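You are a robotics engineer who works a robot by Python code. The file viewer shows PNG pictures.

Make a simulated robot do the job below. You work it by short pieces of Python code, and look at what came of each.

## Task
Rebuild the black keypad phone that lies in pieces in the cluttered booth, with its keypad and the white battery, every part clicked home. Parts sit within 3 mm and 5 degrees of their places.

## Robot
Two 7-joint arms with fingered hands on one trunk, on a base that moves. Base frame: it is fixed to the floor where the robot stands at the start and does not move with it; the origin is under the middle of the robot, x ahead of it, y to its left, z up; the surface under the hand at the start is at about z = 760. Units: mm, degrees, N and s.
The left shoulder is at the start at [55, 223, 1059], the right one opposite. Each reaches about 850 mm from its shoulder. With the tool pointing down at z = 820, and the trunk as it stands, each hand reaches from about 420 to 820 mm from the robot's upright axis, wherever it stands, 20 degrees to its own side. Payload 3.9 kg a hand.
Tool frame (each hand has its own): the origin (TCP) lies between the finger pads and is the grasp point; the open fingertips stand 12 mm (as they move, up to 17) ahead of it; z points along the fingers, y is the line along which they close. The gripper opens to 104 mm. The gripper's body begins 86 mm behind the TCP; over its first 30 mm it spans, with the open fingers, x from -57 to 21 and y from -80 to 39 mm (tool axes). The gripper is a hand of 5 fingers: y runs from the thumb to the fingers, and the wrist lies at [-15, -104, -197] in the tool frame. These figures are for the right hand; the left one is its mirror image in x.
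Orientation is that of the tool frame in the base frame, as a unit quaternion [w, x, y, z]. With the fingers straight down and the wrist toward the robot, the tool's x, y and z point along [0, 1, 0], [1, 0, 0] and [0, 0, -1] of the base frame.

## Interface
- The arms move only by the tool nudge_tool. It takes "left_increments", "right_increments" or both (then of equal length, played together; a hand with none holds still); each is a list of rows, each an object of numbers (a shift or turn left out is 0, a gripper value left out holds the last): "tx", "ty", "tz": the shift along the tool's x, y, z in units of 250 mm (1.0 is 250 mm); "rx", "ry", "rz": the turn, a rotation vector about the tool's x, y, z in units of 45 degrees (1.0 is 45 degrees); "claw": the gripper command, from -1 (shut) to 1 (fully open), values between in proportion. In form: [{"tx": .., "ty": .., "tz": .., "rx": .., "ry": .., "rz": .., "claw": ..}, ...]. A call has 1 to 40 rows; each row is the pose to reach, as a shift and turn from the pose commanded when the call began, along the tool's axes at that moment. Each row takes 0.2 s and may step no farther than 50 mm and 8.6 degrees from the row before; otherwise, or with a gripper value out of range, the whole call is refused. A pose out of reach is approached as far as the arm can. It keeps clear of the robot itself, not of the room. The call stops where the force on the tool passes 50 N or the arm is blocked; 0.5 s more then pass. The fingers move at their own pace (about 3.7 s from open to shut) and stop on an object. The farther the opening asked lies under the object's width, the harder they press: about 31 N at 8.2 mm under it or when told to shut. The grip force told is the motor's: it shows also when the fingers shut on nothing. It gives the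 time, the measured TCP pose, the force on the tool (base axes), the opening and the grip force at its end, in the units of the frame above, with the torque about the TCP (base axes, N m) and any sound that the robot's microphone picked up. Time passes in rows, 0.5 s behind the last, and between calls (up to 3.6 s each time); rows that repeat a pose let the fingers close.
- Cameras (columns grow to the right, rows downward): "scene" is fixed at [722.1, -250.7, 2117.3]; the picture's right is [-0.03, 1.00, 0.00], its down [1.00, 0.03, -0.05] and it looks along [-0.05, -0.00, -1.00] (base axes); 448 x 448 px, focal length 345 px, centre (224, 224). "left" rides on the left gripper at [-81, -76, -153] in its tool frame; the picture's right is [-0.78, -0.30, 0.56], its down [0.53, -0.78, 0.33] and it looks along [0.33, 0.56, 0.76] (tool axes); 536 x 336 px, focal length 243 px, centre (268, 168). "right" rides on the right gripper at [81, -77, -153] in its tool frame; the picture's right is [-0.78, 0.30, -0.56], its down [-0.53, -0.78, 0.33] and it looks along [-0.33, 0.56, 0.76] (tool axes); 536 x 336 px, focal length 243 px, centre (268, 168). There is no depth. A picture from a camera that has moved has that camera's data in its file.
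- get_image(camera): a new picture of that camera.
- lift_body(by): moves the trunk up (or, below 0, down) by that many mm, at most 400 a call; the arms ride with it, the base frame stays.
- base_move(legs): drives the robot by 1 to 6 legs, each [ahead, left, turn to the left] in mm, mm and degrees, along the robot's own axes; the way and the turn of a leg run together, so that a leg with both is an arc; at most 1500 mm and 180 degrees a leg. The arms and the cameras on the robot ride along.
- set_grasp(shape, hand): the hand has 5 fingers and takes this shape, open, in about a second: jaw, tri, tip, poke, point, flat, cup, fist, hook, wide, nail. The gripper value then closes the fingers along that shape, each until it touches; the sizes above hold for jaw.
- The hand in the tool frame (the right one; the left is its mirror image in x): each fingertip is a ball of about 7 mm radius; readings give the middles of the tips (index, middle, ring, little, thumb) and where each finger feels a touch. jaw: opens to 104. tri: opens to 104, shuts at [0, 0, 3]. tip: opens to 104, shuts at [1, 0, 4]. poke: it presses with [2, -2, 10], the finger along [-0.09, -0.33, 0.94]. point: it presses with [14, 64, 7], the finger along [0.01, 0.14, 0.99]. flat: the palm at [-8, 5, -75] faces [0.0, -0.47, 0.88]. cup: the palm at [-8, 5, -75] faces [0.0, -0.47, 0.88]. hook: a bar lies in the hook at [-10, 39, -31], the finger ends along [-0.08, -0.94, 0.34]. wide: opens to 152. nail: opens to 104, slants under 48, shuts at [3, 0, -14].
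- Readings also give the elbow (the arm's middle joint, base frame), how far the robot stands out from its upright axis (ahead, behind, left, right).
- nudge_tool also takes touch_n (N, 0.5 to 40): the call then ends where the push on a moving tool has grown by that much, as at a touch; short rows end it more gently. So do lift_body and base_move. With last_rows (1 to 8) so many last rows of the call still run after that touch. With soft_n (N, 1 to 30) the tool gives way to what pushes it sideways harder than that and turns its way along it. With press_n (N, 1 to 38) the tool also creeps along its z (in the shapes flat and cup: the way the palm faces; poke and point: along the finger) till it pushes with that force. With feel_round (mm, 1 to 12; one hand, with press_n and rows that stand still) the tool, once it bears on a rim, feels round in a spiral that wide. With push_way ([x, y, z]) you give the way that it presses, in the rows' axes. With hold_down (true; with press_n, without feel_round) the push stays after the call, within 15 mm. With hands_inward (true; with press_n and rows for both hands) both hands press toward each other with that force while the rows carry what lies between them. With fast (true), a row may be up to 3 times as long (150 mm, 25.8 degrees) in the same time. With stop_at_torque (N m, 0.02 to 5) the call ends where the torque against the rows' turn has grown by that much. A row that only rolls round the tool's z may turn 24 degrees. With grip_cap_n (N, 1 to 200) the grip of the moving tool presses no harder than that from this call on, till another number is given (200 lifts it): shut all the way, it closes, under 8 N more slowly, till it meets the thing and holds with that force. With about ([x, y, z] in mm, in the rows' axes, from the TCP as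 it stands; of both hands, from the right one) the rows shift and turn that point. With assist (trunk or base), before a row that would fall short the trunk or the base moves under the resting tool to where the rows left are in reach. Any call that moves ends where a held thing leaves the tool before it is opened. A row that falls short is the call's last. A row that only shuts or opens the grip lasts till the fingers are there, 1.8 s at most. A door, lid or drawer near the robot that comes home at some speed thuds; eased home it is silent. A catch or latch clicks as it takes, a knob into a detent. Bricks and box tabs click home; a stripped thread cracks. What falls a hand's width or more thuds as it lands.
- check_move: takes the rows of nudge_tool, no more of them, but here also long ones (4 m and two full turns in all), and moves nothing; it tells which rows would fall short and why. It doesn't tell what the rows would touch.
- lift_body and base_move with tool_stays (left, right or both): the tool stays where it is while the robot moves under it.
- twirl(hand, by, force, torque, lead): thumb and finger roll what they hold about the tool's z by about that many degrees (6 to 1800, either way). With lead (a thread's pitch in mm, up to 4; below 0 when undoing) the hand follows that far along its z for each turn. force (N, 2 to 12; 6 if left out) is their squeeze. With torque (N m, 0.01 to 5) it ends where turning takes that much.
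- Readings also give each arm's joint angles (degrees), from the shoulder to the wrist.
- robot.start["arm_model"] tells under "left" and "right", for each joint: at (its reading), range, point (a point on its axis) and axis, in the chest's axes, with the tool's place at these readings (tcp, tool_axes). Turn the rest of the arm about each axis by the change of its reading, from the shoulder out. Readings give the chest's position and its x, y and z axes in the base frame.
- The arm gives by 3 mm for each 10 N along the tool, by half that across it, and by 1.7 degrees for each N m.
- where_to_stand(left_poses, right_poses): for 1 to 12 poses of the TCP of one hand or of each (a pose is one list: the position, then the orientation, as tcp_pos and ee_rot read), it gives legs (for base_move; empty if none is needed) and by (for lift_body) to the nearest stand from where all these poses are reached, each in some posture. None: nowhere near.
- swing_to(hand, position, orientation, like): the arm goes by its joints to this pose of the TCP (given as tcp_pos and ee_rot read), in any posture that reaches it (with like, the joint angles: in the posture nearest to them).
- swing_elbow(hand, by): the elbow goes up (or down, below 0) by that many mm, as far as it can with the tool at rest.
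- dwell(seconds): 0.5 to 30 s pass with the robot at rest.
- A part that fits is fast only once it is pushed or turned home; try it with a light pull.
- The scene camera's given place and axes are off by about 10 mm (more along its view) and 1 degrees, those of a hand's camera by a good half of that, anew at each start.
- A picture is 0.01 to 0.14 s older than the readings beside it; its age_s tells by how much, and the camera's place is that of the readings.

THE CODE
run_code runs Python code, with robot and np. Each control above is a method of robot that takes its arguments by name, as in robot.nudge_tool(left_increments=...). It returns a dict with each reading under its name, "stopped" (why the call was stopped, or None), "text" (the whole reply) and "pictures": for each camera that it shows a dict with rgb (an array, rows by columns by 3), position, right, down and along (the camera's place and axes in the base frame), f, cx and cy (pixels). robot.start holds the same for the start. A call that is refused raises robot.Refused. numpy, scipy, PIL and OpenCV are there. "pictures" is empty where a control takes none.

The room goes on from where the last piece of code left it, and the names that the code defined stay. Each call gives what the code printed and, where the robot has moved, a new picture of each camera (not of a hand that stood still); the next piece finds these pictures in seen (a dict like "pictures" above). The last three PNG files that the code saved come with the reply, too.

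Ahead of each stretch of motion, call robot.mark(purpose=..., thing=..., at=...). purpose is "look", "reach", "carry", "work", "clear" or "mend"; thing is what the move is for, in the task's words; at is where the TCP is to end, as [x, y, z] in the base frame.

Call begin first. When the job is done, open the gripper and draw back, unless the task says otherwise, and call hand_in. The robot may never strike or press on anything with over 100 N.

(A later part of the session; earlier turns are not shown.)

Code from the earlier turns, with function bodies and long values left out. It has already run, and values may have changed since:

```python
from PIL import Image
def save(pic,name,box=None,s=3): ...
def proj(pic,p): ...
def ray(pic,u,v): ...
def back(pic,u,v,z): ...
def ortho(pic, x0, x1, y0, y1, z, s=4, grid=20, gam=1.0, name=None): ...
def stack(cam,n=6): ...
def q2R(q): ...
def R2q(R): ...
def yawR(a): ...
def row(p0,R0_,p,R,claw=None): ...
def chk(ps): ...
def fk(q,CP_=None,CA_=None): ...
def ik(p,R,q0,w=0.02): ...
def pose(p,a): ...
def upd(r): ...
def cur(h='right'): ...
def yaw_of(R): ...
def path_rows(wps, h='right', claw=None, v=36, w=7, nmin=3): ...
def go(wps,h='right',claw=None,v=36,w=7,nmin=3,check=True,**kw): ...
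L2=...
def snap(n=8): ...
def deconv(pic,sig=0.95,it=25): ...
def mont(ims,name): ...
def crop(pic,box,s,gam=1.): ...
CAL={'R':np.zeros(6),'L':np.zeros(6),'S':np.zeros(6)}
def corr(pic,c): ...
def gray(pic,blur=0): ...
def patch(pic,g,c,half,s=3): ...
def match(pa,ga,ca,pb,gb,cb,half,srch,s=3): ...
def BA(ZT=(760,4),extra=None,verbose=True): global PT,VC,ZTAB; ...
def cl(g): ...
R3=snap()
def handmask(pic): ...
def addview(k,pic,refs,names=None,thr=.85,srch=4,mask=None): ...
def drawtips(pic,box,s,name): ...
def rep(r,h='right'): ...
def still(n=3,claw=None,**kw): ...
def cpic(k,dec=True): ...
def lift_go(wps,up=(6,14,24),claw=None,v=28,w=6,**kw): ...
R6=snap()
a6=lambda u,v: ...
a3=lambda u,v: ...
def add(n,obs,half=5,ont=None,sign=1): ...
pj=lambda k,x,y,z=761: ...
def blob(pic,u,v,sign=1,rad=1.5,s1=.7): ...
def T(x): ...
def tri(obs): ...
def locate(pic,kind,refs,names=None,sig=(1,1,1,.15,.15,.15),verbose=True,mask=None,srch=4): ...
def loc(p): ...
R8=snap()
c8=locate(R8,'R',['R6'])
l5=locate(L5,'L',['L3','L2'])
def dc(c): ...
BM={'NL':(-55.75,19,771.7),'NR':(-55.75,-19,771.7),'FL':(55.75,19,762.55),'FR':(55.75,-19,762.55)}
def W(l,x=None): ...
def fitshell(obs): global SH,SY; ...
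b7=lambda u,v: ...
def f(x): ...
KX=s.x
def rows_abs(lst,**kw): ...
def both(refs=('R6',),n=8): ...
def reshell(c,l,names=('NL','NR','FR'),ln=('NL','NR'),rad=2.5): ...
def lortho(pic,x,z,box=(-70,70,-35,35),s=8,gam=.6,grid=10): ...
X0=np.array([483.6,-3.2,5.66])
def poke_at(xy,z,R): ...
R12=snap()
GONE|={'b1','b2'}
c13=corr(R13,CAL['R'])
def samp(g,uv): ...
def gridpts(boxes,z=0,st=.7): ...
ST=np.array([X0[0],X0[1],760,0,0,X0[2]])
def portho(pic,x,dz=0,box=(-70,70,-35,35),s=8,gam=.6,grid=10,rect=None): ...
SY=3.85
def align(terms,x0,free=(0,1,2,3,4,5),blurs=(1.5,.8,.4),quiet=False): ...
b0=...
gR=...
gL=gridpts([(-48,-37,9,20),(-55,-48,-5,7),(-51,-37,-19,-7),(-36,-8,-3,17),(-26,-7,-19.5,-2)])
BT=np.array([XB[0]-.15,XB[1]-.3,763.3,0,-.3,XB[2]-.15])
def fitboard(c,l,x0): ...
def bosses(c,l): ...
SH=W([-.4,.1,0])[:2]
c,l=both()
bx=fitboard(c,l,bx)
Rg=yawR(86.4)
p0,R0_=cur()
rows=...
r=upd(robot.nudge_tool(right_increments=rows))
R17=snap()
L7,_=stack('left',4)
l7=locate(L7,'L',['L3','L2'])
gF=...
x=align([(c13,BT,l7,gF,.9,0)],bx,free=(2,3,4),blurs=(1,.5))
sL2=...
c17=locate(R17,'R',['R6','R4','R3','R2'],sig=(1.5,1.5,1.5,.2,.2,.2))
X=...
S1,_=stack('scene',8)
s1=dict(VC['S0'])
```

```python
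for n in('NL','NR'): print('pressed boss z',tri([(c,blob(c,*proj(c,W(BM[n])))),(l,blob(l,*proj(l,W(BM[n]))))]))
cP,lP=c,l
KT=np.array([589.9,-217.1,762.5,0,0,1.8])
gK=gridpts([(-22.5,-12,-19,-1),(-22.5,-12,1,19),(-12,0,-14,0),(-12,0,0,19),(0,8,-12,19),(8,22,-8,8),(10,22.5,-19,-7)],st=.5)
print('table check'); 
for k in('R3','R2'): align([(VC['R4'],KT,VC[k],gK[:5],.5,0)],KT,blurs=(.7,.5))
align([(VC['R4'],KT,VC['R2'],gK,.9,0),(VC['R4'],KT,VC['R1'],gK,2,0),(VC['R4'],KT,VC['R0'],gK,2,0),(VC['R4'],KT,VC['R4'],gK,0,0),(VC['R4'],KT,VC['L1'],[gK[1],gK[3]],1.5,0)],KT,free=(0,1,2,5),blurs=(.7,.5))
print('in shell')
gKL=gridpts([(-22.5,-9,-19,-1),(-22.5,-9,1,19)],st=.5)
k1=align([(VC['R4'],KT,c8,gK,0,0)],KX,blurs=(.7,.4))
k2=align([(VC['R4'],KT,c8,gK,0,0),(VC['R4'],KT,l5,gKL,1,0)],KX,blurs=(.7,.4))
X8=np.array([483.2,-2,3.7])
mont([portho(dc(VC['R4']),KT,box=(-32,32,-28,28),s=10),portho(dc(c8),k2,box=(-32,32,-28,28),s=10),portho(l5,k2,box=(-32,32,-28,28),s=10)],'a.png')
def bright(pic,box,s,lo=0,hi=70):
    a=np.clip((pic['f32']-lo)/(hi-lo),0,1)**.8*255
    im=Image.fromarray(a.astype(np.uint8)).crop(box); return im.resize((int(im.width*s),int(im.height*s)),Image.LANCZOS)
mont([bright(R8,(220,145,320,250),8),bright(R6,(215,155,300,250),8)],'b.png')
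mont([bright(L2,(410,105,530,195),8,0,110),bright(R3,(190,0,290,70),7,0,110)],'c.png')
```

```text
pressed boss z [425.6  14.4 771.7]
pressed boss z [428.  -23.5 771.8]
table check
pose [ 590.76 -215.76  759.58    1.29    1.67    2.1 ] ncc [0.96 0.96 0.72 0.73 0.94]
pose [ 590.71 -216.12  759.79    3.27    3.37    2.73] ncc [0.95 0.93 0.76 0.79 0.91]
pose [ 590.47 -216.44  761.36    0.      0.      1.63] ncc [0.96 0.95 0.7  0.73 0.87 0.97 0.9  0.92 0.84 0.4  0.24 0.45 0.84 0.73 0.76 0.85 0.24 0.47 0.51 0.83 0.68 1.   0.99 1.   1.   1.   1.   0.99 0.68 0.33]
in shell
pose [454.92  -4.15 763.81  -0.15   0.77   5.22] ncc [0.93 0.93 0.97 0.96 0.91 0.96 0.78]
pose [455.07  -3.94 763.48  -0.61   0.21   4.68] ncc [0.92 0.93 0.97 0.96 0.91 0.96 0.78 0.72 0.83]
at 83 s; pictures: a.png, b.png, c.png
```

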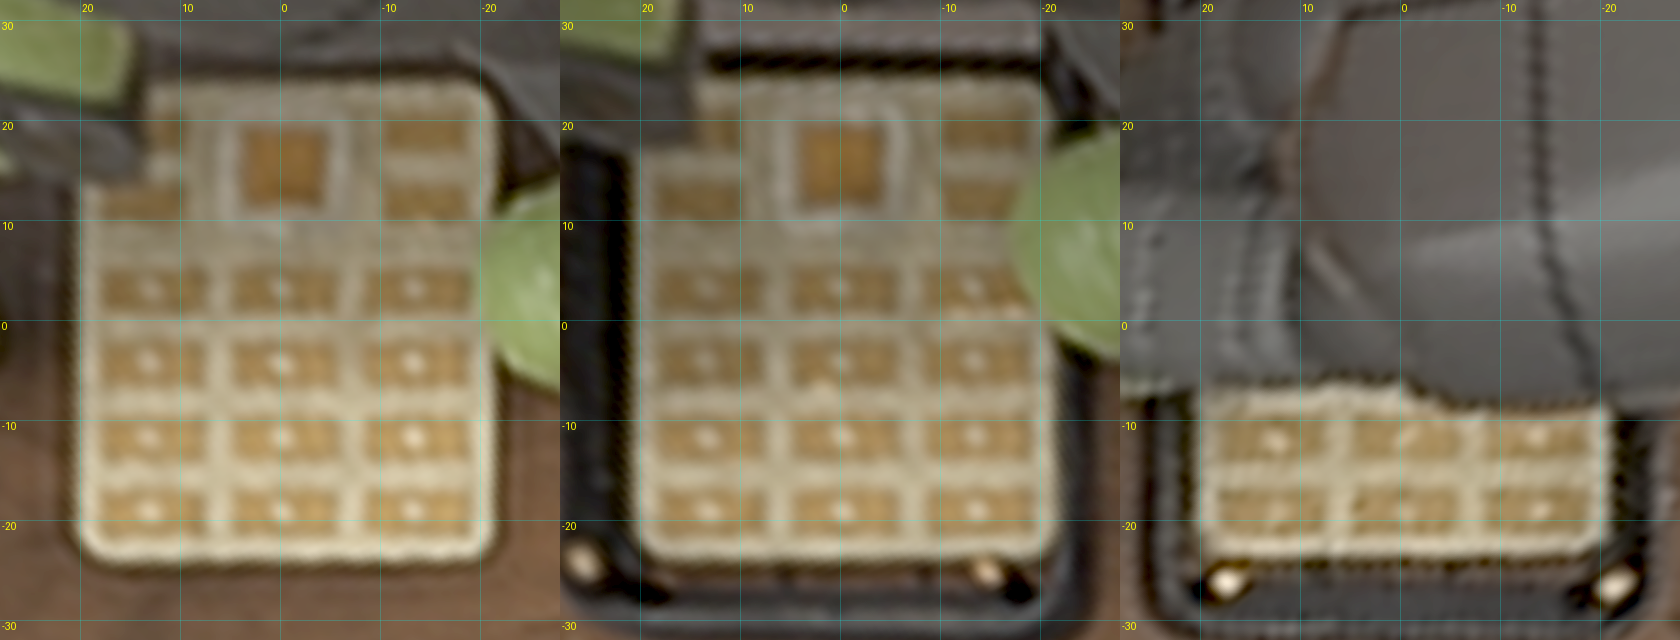

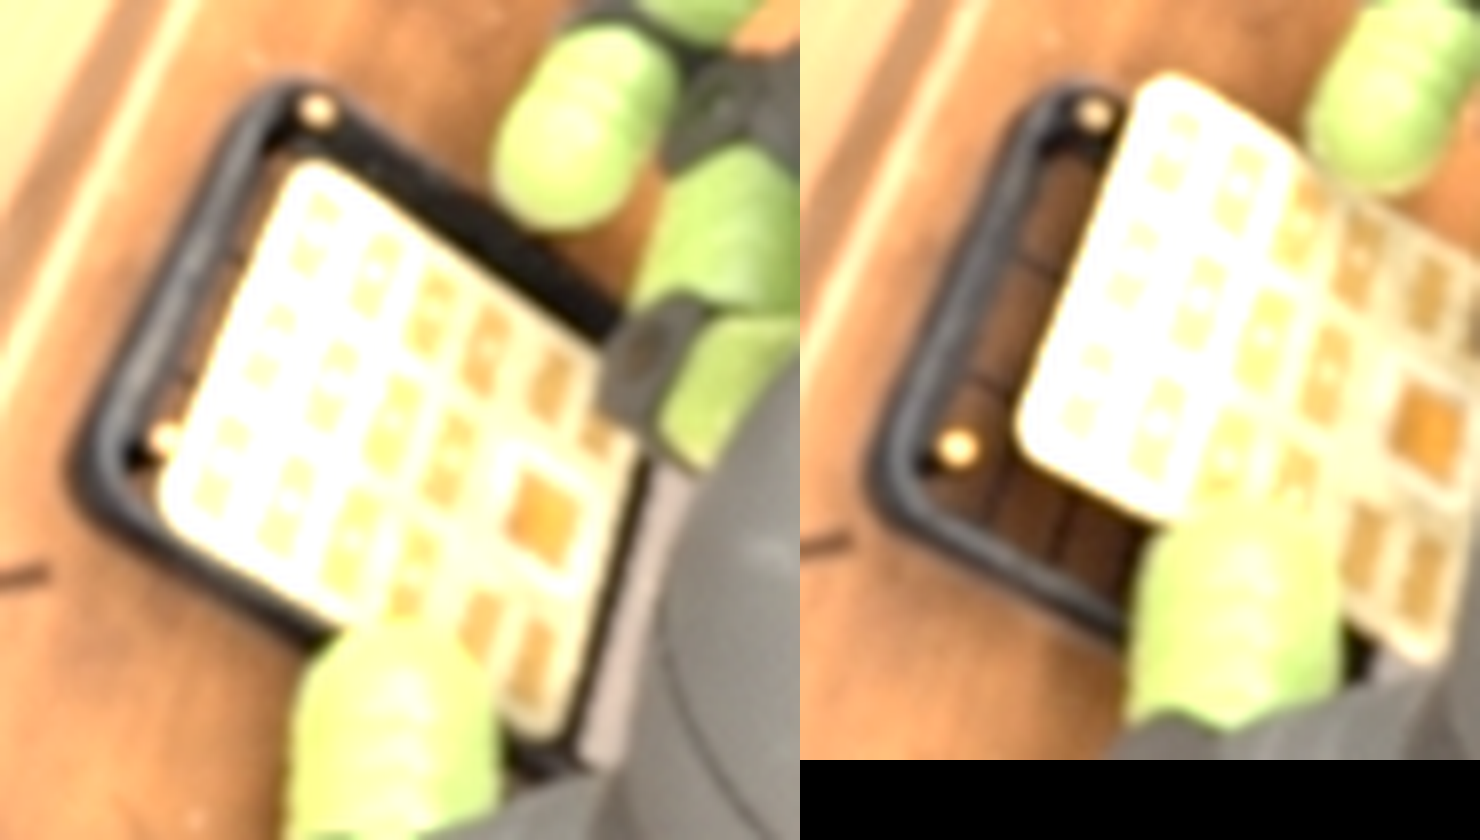

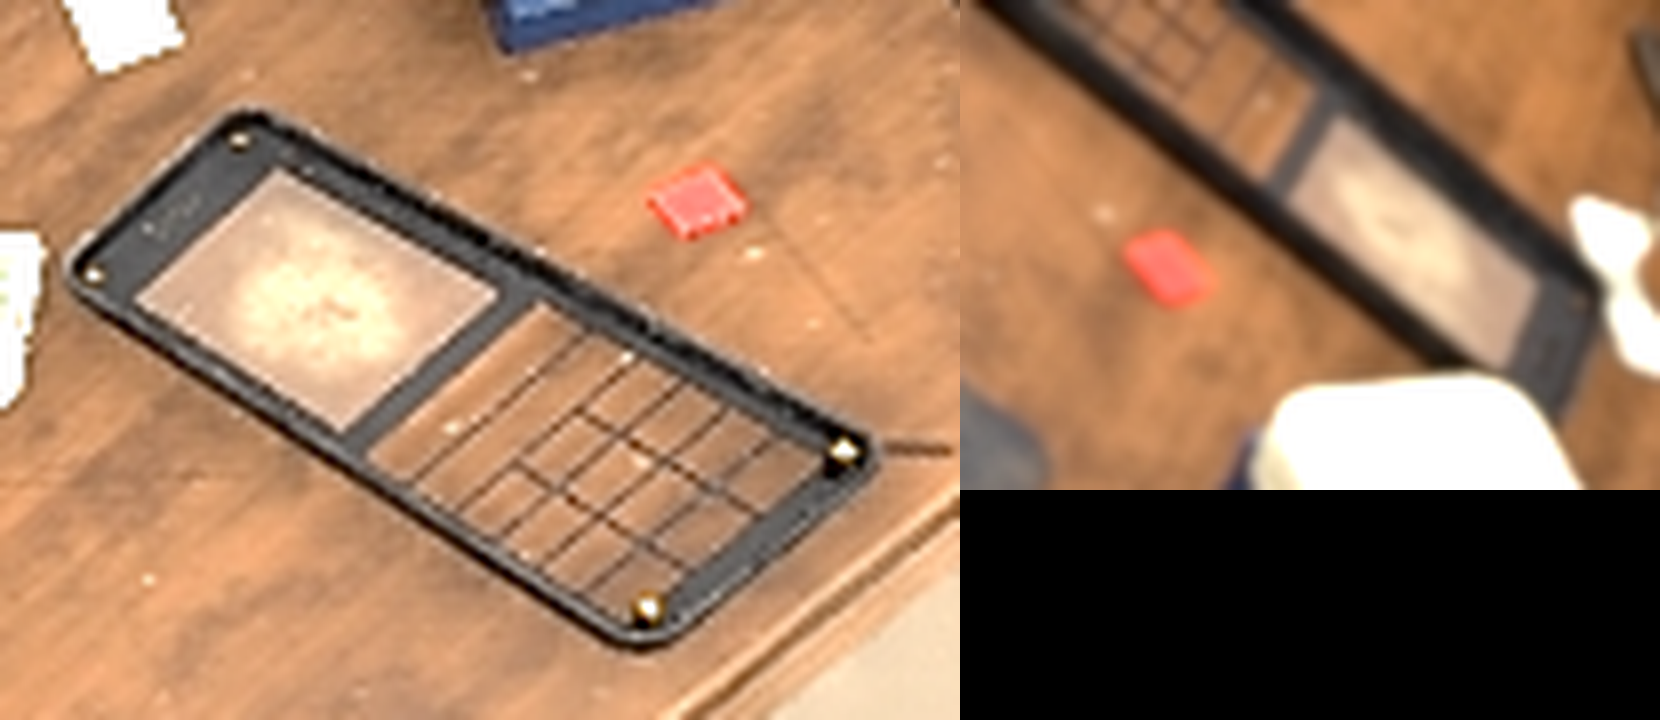

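```python
robot.mark(purpose='mend',thing='phone main board',at=[484,-1,762])
SH=np.array([482.5,-.7]); SY=3.8
p0,R0_=cur()
r=go([(p0+[0,0,12],R0_),((650,-80,803),yawR(87)),((510,-15,803),yawR(92.5)),((484.5,0,773),yawR(93.8))],claw=cl(20),v=28)
c,l=both(); bx2=align([(c13,BT,c,gR[:5],0,.4),(c13,BT,l,gL,.9,0)],bx,blurs=(1.2,.5)); print(loc(bx2))
print('pressed, same groups'); align([(c13,BT,cP,gR[:5],0,.4),(c13,BT,lP,gL,.9,0)],bx,blurs=(1.2,.5))
def bosses(c,l):
    for n in('NL','NR'):
        X=tri([(c,blob(c,*proj(c,W(BM[n])))),(l,blob(l,*proj(l,W(BM[n]))))]); print(n,np.round(loc(X),2),round(X[2],2))
bosses(c,l)
mont([lortho(dc(cP),None,767,(-65,35,-30,30),s=10),lortho(dc(c),None,767,(-65,35,-30,30),s=10)],'a.png')
```

```text
t 86.0 | p [484.3  -0.4 773.9] yaw 93.9 z [0. 0.] F [1.3, 0.2, -0.2] gap 20.5 grip 0.1 tips [3.0, 17.1, -14.4] [1.7, -18.3, -15.3]
R ['card', 'sq0', 'sq1', 'sq2', 'sq3', 'sq4', 'sq6'] shift [0.8 0.6] rms 0.22
L ['g1', 'g2', 'wick', 'sq1', 'sq3'] shift [-0.4 -0.1] rms 0.08
pose [483.14  -0.98 767.4    0.76   0.36   2.95] ncc [0.99 0.99 0.98 0.96 0.98 0.92 0.9  0.9  0.89 0.84]
[ 0.6 -0.3]
pressed, same groups
pose [482.74  -1.17 766.26   0.2    0.86   3.99] ncc [0.99 0.98 0.98 0.92 0.98 0.92 0.91 0.9  0.85 0.68]
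NL [-55.8  19.1] 771.62
NR [-55.8 -18.9] 771.46
at 86 s; pictures: scene, right, a.png
```

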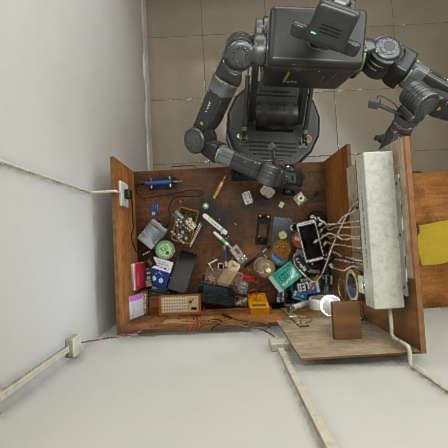

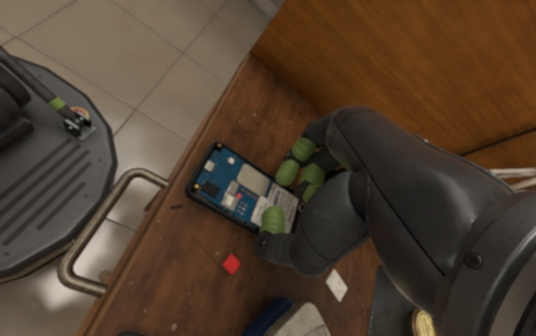

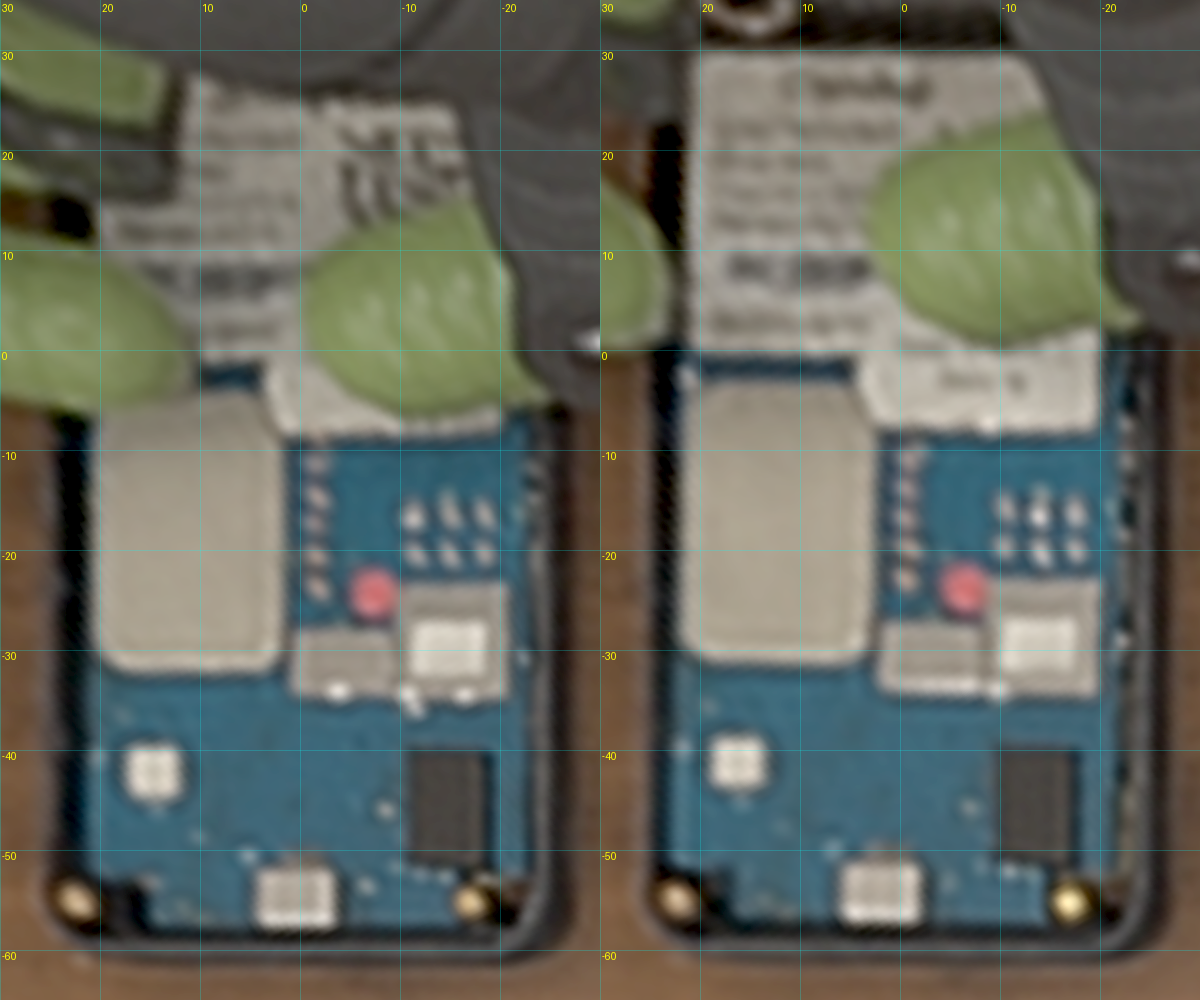

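```python
def bstate(tag=''):
    global c,l,bx
    c,l=both(n=6); bx=align([(c13,BT,c,gR[:5],0,.4),(c13,BT,l,gL[:4],.9,0)],bx,blurs=(1.0,.5)); print(tag,loc(bx)); bosses(c,l)
p,R=cur()
r=go([(p+[-.5,-.3,-15],R)],v=4,touch_n=2)
r=still(5,press_n=18)
bstate('pressed')
```

```text
t 88.2 | p [483.   -2.2 760.1] yaw 94.0 z [0. 0.] F [0.9, 1.0, 0.3] gap 20.5 grip 0.2 tips [3.0, 17.1, -14.4] [1.7, -18.3, -15.3]
    heard: snap
    stopped in row 7 (right hand): the force on the tool changed by as much as was asked; the commanded pose now lies on the row's line, as far along as the tool got
t 89.8 | p [483.8   0.3 758.7] yaw 94.1 z [0.2 0.7] F [-0.8, -1.6, 18.2] gap 20.0 grip 0.1 tips [3.0, 15.6, -15.5] [2.3, -17.5, -15.5]
    left_mean force: [-0.08, -0.19, 0.21]
    right_mean force: [-0.2, -1.34, 14.77]
    right_touch: [[4.5, 18.2, -7.5], -, -, -, [0.8, -20.4, -9.1]]
R ['card', 'sq0', 'sq1', 'sq2', 'sq4', 'sq6'] shift [-0.5 -0. ] rms 0.21
L ['g1', 'g2', 'wick', 'sq1', 'sq3'] shift [-0.2 -0.3] rms 0.12
pose [482.63  -1.41 765.9    0.38   0.98   2.74] ncc [0.99 1.   0.98 0.92 0.97 0.91 0.92 0.92 0.83]
pressed [ 0.1 -0.7]
NL [-55.6  19.3] 771.8
NR [-55.8 -18.7] 771.76
at 90 s; pictures: scene, right
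```

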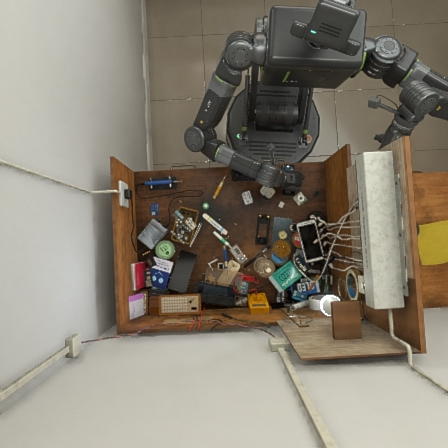

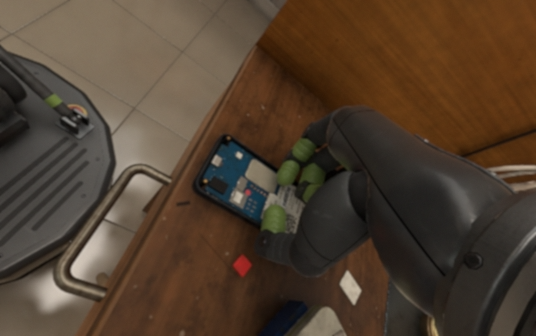

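```python
p,R=cur()
r=rows_abs([(p+[0,0,z],None,None) for z in(1,2,3,4,5,6,7,8,9.5,11.5,14)])
bstate('released')
```

```text
t 92.5 | p [482.1  -0.9 764.3] yaw 94.0 z [-0.1  0.1] F [-0.4, -0.3, 1.1] gap 19.3 grip 0.0 tips [3.4, 13.1, -16.4] [3.6, -13.5, -17.7]
R ['card', 'sq1', 'sq2', 'sq3', 'sq4', 'sq6'] shift [-0. -1.] rms 0.25
L ['g1', 'g2', 'wick', 'sq1', 'sq3'] shift [ 0.  -0.4] rms 0.06
pose [482.88   0.9  765.38   0.79   1.52   2.21] ncc [0.99 0.99 0.97 0.9  0.98 0.91 0.92 0.9  0.81]
released [0.5 1.6]
NL [-55.7  19. ] 771.72
NR [-55.7 -19. ] 771.72
at 92 s; pictures: scene, right
```

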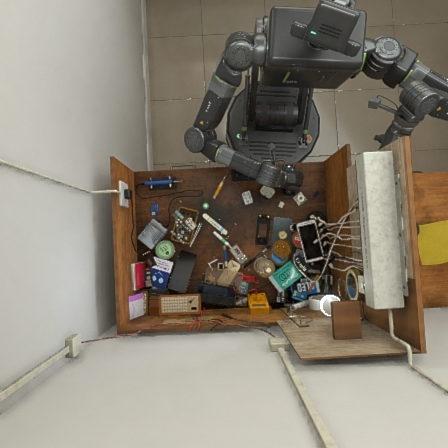

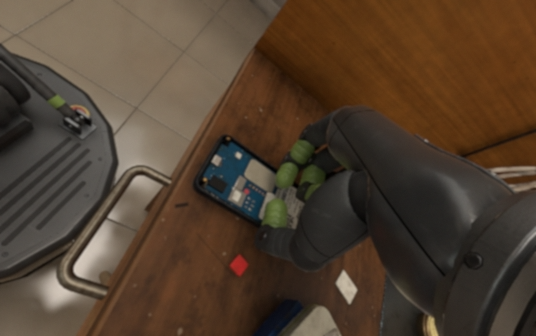

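```python
mont([lortho(dc(cP),None,767,(-65,35,-30,30),s=9),lortho(dc(c),None,767,(-65,35,-30,30),s=9),lortho(l,None,767,(-65,35,-30,30),s=9)],'a.png')
crop(dc(c),(170,110,340,270),7,.7).save('b.png')
```

```text
at 92 s; pictures: a.png, b.png
```

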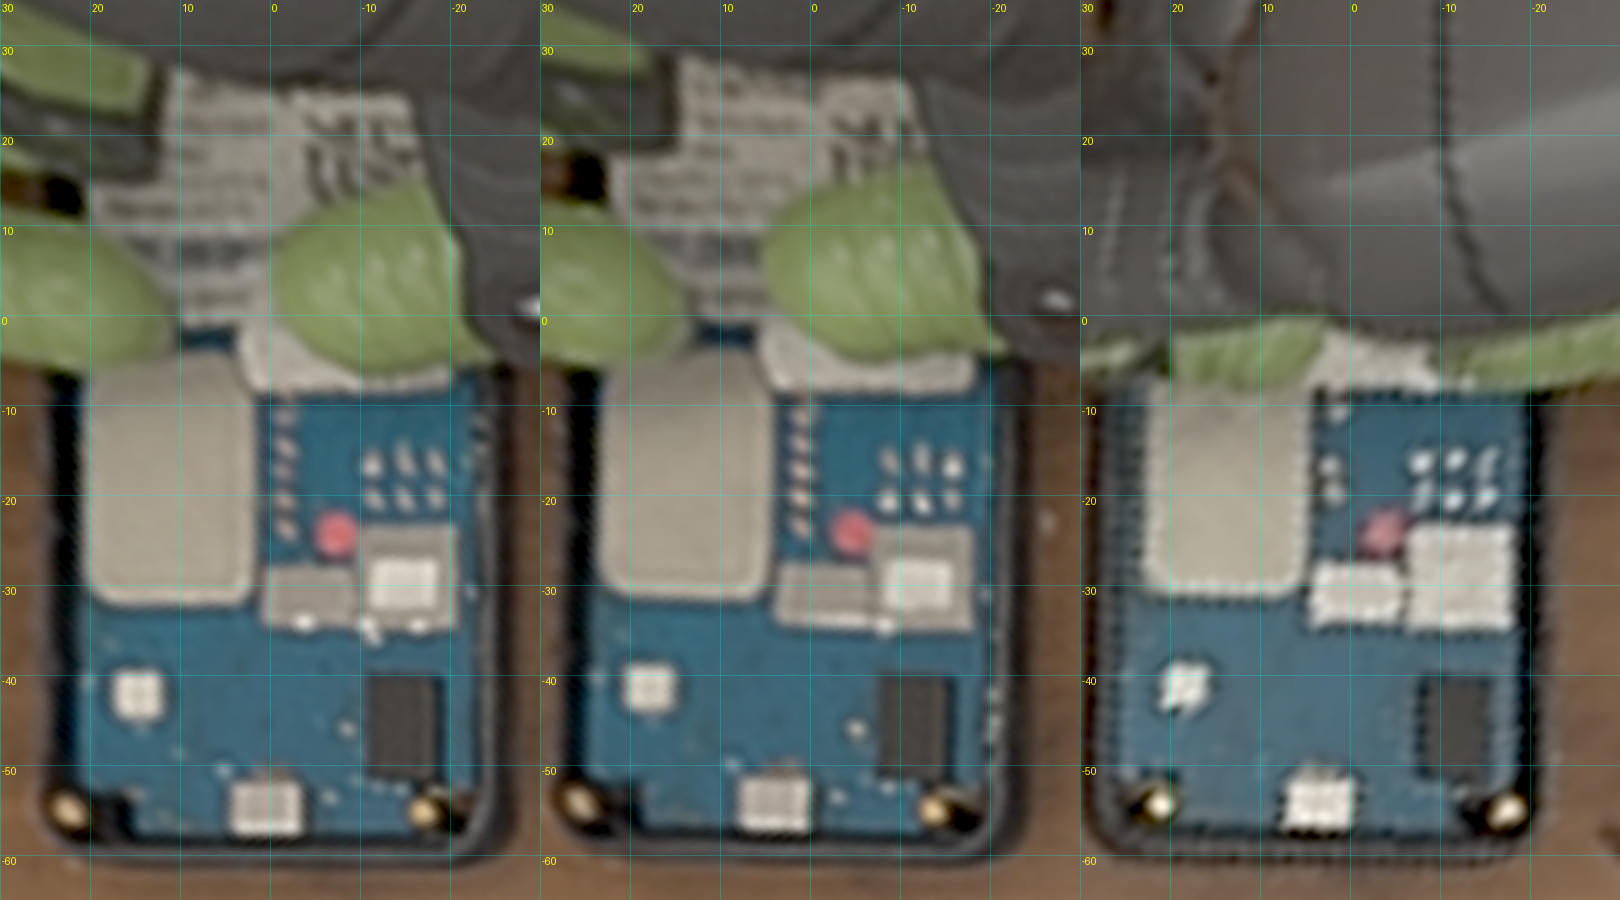

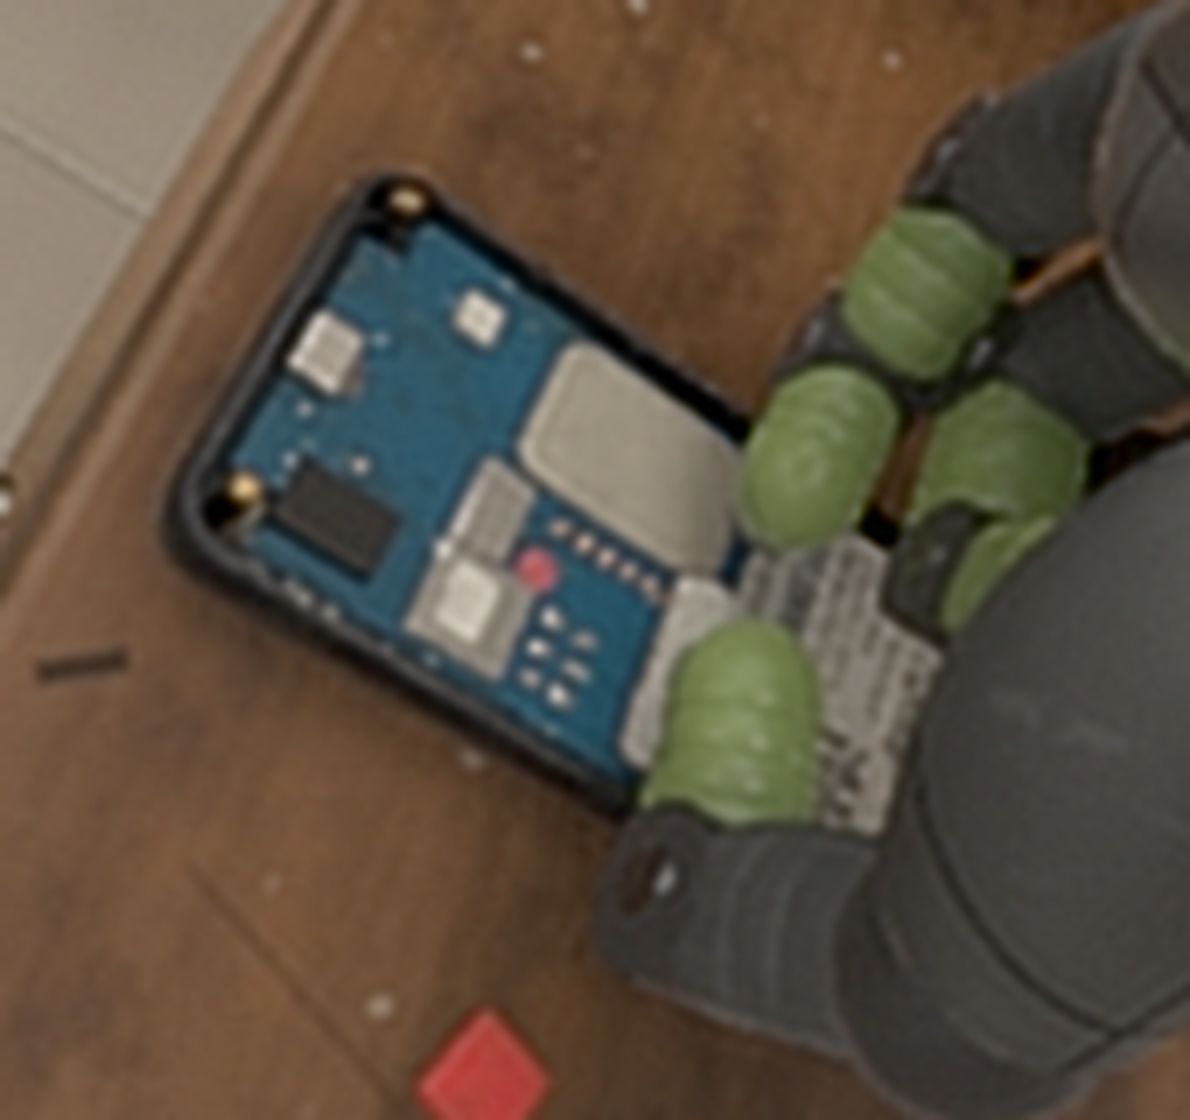

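```python
SH=np.array([482.6,1.4]); SY=2.9
robot.mark(purpose='reach',thing='phone mid frame',at=[683.5,-91.5,755])
p0,R0_=cur(); Rg=yawR(86.4)
rows=path_rows([(p0+[0,0,14],R0_),((510,-15,804),yawR(92)),((650,-80,804),yawR(87)),((683.5,-91.8,769),Rg)],claw=cl(53),v=28)
for a in rows[:2]: a.pop('claw')
print(robot.check_move(right_increments=rows)['text'].split('\n')[0])
r=upd(robot.nudge_tool(right_increments=rows)); rep(r)
R18=snap()
L8,_=stack('left',4); l8=locate(L8,'L',['L3','L2']); c18=locate(R18,'R',['R6','R4','R3','R2'],sig=(1.5,1.5,1.5,.2,.2,.2))
sx=align([(VC['L2'],ST,l8,sL2,0,0)],[SH[0],SH[1],760,0,0,SY],free=(0,1,5),blurs=(1.5,1,.6)); SH=sx[:2].copy(); SY=sx[5]
mont([ortho(corr(deconv(R18),CAL['R']),610,760,-140,-30,764.5,7,grid=10,gam=.5),lortho(l8,None,767,s=7.5)],'b.png')
mont([lortho(dc(c18),None,768,(20,80,-40,30),s=10),lortho(l8,None,768,(20,80,-40,30),s=10)],'a.png')
```

```text
every row is in reach
t 96.2 | p [685.8 -92.6 769. ] yaw 86.2 z [0.  0.2] F [0.0, -0.7, 0.1] gap 53.0 grip 0.0 tips [-0.3, 32.0, -9.9] [0.2, -34.3, -12.1]
L ['card', 'chip', 'speck', 'g2', 'wick', 'sq1', 'sq3'] shift [ 0.  -0.3] rms 0.11
R ['card', 'wick', 'sq5'] shift [0.5 0. ] rms 0.22
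pose [482.5    1.58 760.     0.     0.     2.76] ncc [0.98 0.92 0.92 0.95 0.95 0.89]
at 96 s; pictures: scene, right, b.png, a.png
```

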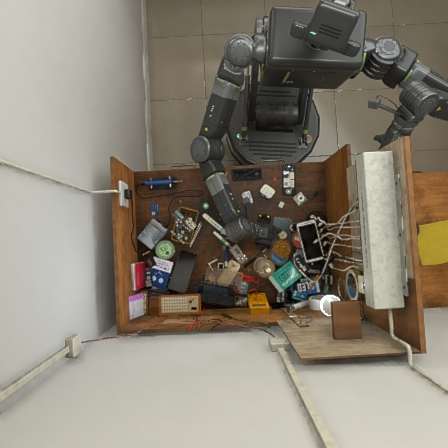

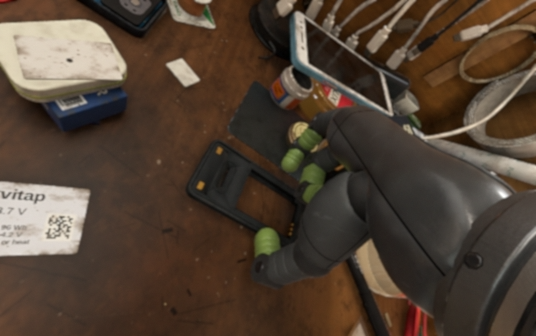

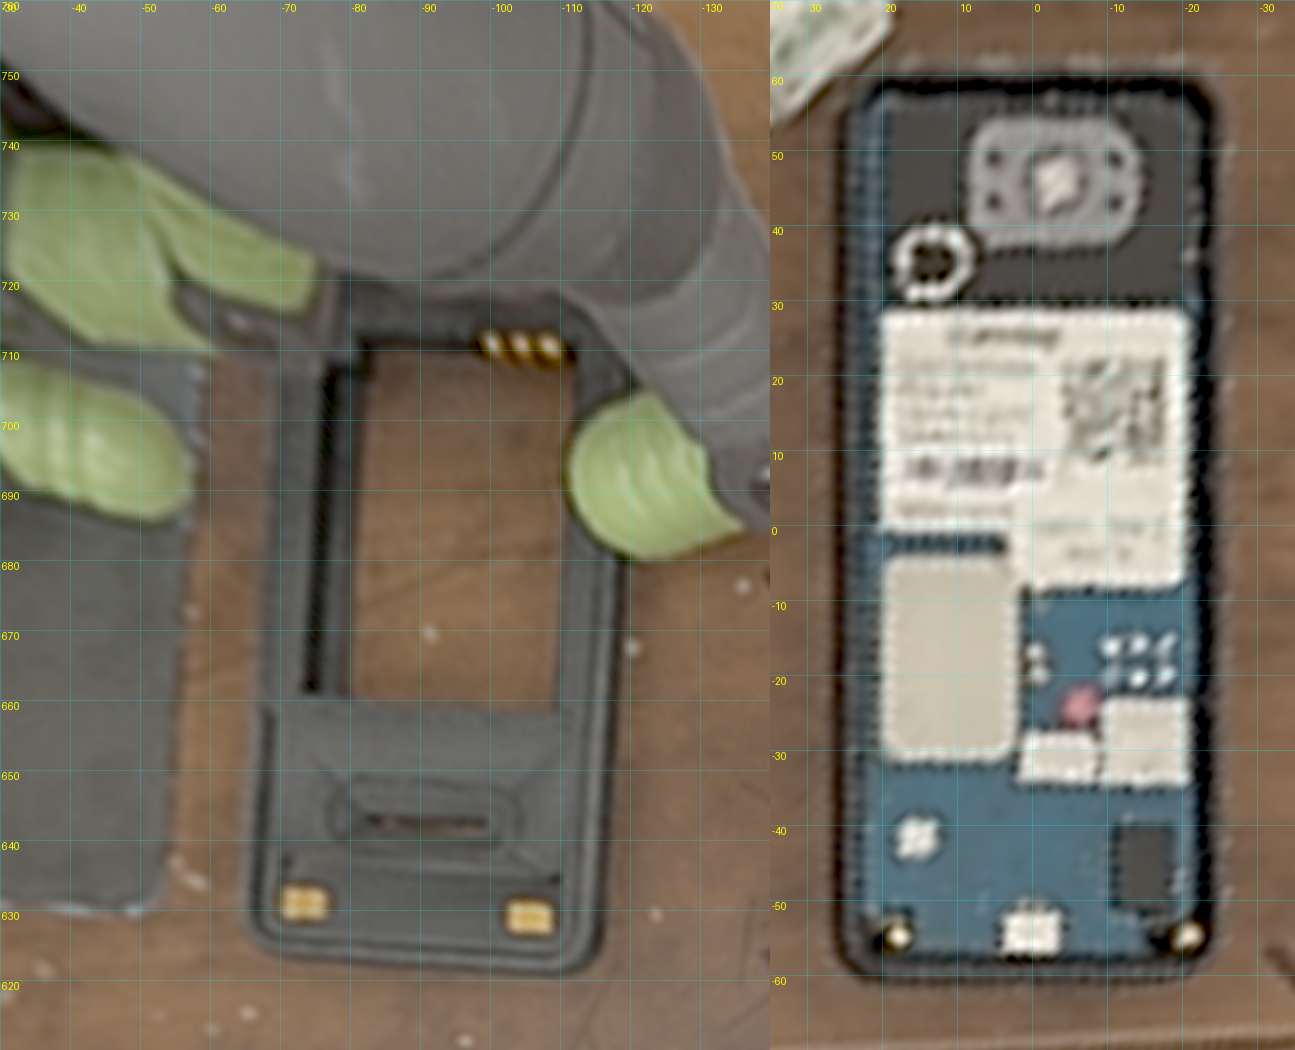

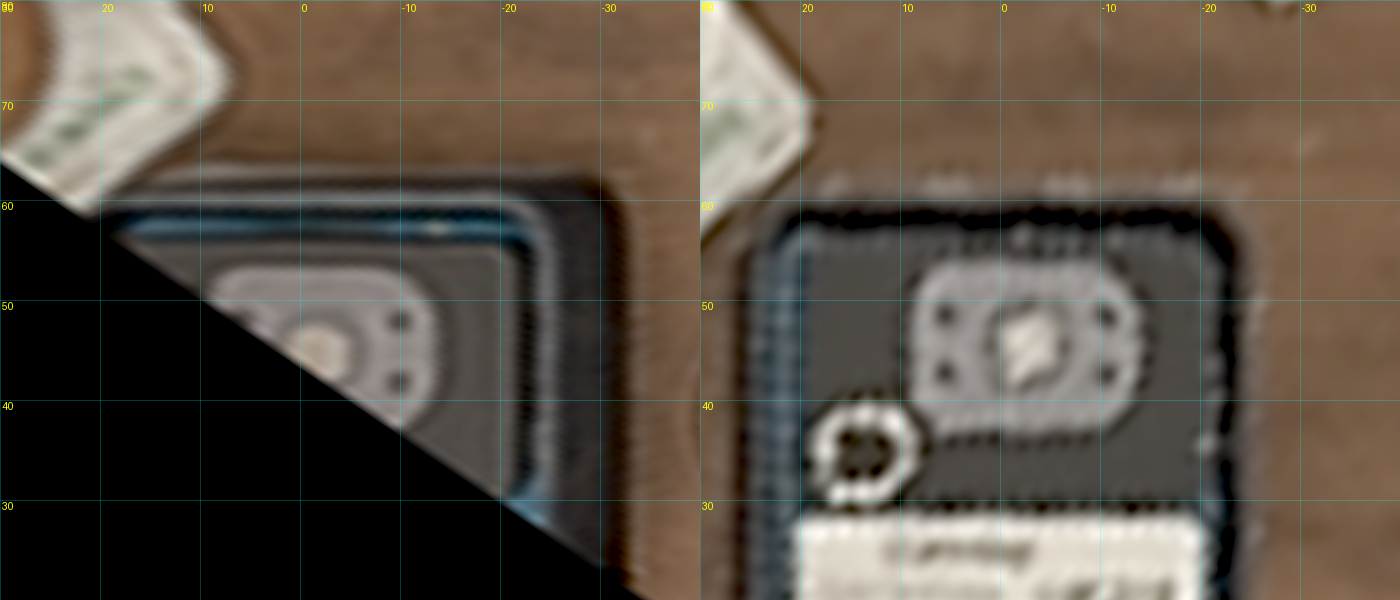

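```python
r=go([((682,-91.6,761),Rg),((682,-91.6,751),Rg)],v=5,touch_n=2)
if cur()[0][2]<759.5:
    r=still(3,press_n=3)
    r=still(4,claw=-1,press_n=3,grip_cap_n=6)
R19=snap(); drawtips(R19,(150,90,400,320),5,'a.png')
```

```text
t 97.9 | p [681.1 -89.8 757.6] yaw 86.8 z [-0.  -0.2] F [-0.3, -1.2, 1.5] gap 53.1 grip 0.0 tips [-0.3, 32.0, -9.9] [0.2, -34.3, -12.1]
    right_touch: [[5.0, 31.6, -2.1], -, -, -, -]
    stopped in row 6 (right hand): the force on the tool changed by as much as was asked; the commanded pose now lies on the row's line, as far along as the tool got
t 98.8 | p [681.1 -89.7 757.8] yaw 86.7 z [-0.  -0.1] F [1.0, -0.6, 3.6] gap 53.0 grip 0.0 tips [-0.3, 32.0, -9.9] [0.2, -34.3, -12.1]
    left_mean force: [0.01, 0.19, 0.01]
    right_mean force: [0.16, -0.4, 2.29]
    right_touch: [[4.9, 30.9, -2.3], -, -, -, -]
t 100.6 | p [680.7 -90.4 756.2] yaw 86.8 z [-0.  -0.3] F [0.0, -0.7, 3.1] gap 46.5 grip 4.8 tips [0.9, 29.6, -12.0] [1.3, -30.8, -14.0]
    left_mean force: [-0.05, 0.18, 0.16]
    right_mean force: [-0.19, -0.11, 3.31]
    right_touch: [[1.4, 26.7, -10.4], -, -, -, [1.4, -25.3, -9.3]]
at 101 s; pictures: scene, right, a.png
```

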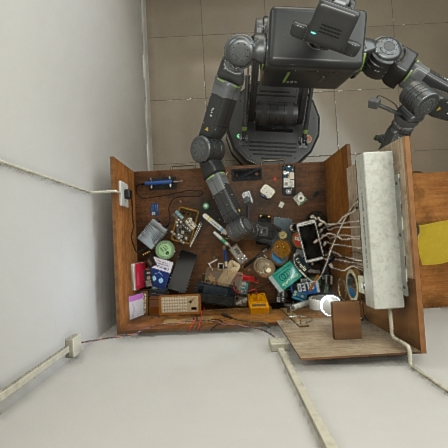

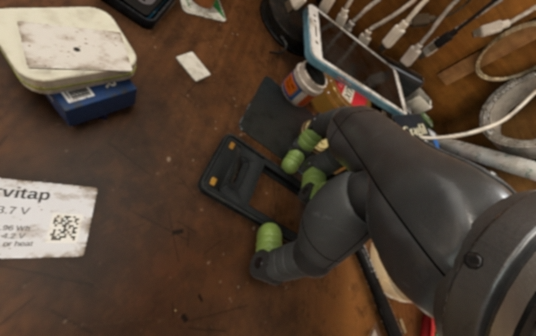

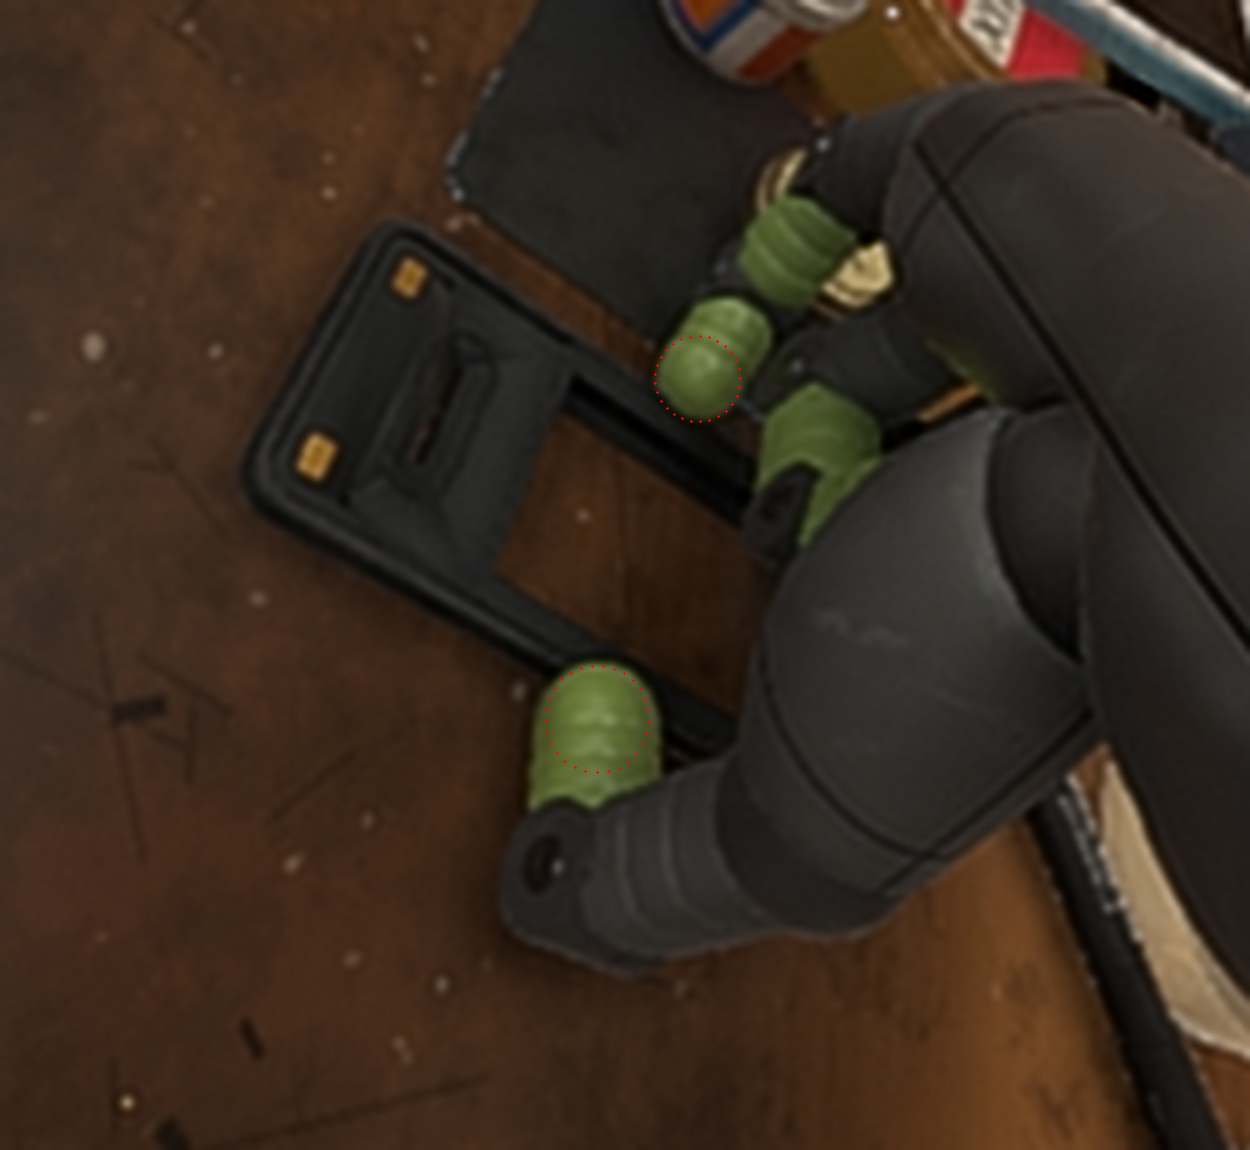

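```python
robot.mark(purpose='carry',thing='phone mid frame',at=[480.5,2.5,765])
GONE|={'g1','g2'}
r=lift_go([((650,-80,814),yawR(88)),((510,-10,816),yawR(92.5)),((480.5,2.5,782),yawR(93.1))],up=(5,13,23),v=26)
c,l=both(); crop(dc(c),(150,90,400,320),5,.7).save('a.png'); crop(l,(400,80,536,200),8,.6).save('b.png')
c17n=corr(R17,CAL['R']); FT=np.array([683.2,-92.7,764.8,0,0,-3.5])
mont([portho(dc(c17),FT,s=7,gam=.5),portho(VC['L2'],FT,s=7,gam=.5),portho(dc(corr(R12,CAL['R'])),FT,s=7,gam=.5)],'c.png')
```

```text
t 104.6 | p [480.7   2.4 780. ] yaw 92.6 z [-0.2  0.3] F [-0.5, 0.8, -0.9] gap 44.4 grip 5.8 tips [0.8, 30.5, -14.4] [2.2, -29.4, -13.1]
    right_touch: [[-0.6, 26.6, -9.8], -, -, -, [-1.3, -24.9, -6.8]]
R ['card', 'sq0', 'sq1', 'sq2', 'sq3', 'sq4', 'sq6'] shift [-1.   0.4] rms 0.16
L ['wick', 'sq1', 'sq3'] shift [ 0.1 -0.5] rms 0.05
at 105 s; pictures: scene, right, a.png, b.png, c.png
```

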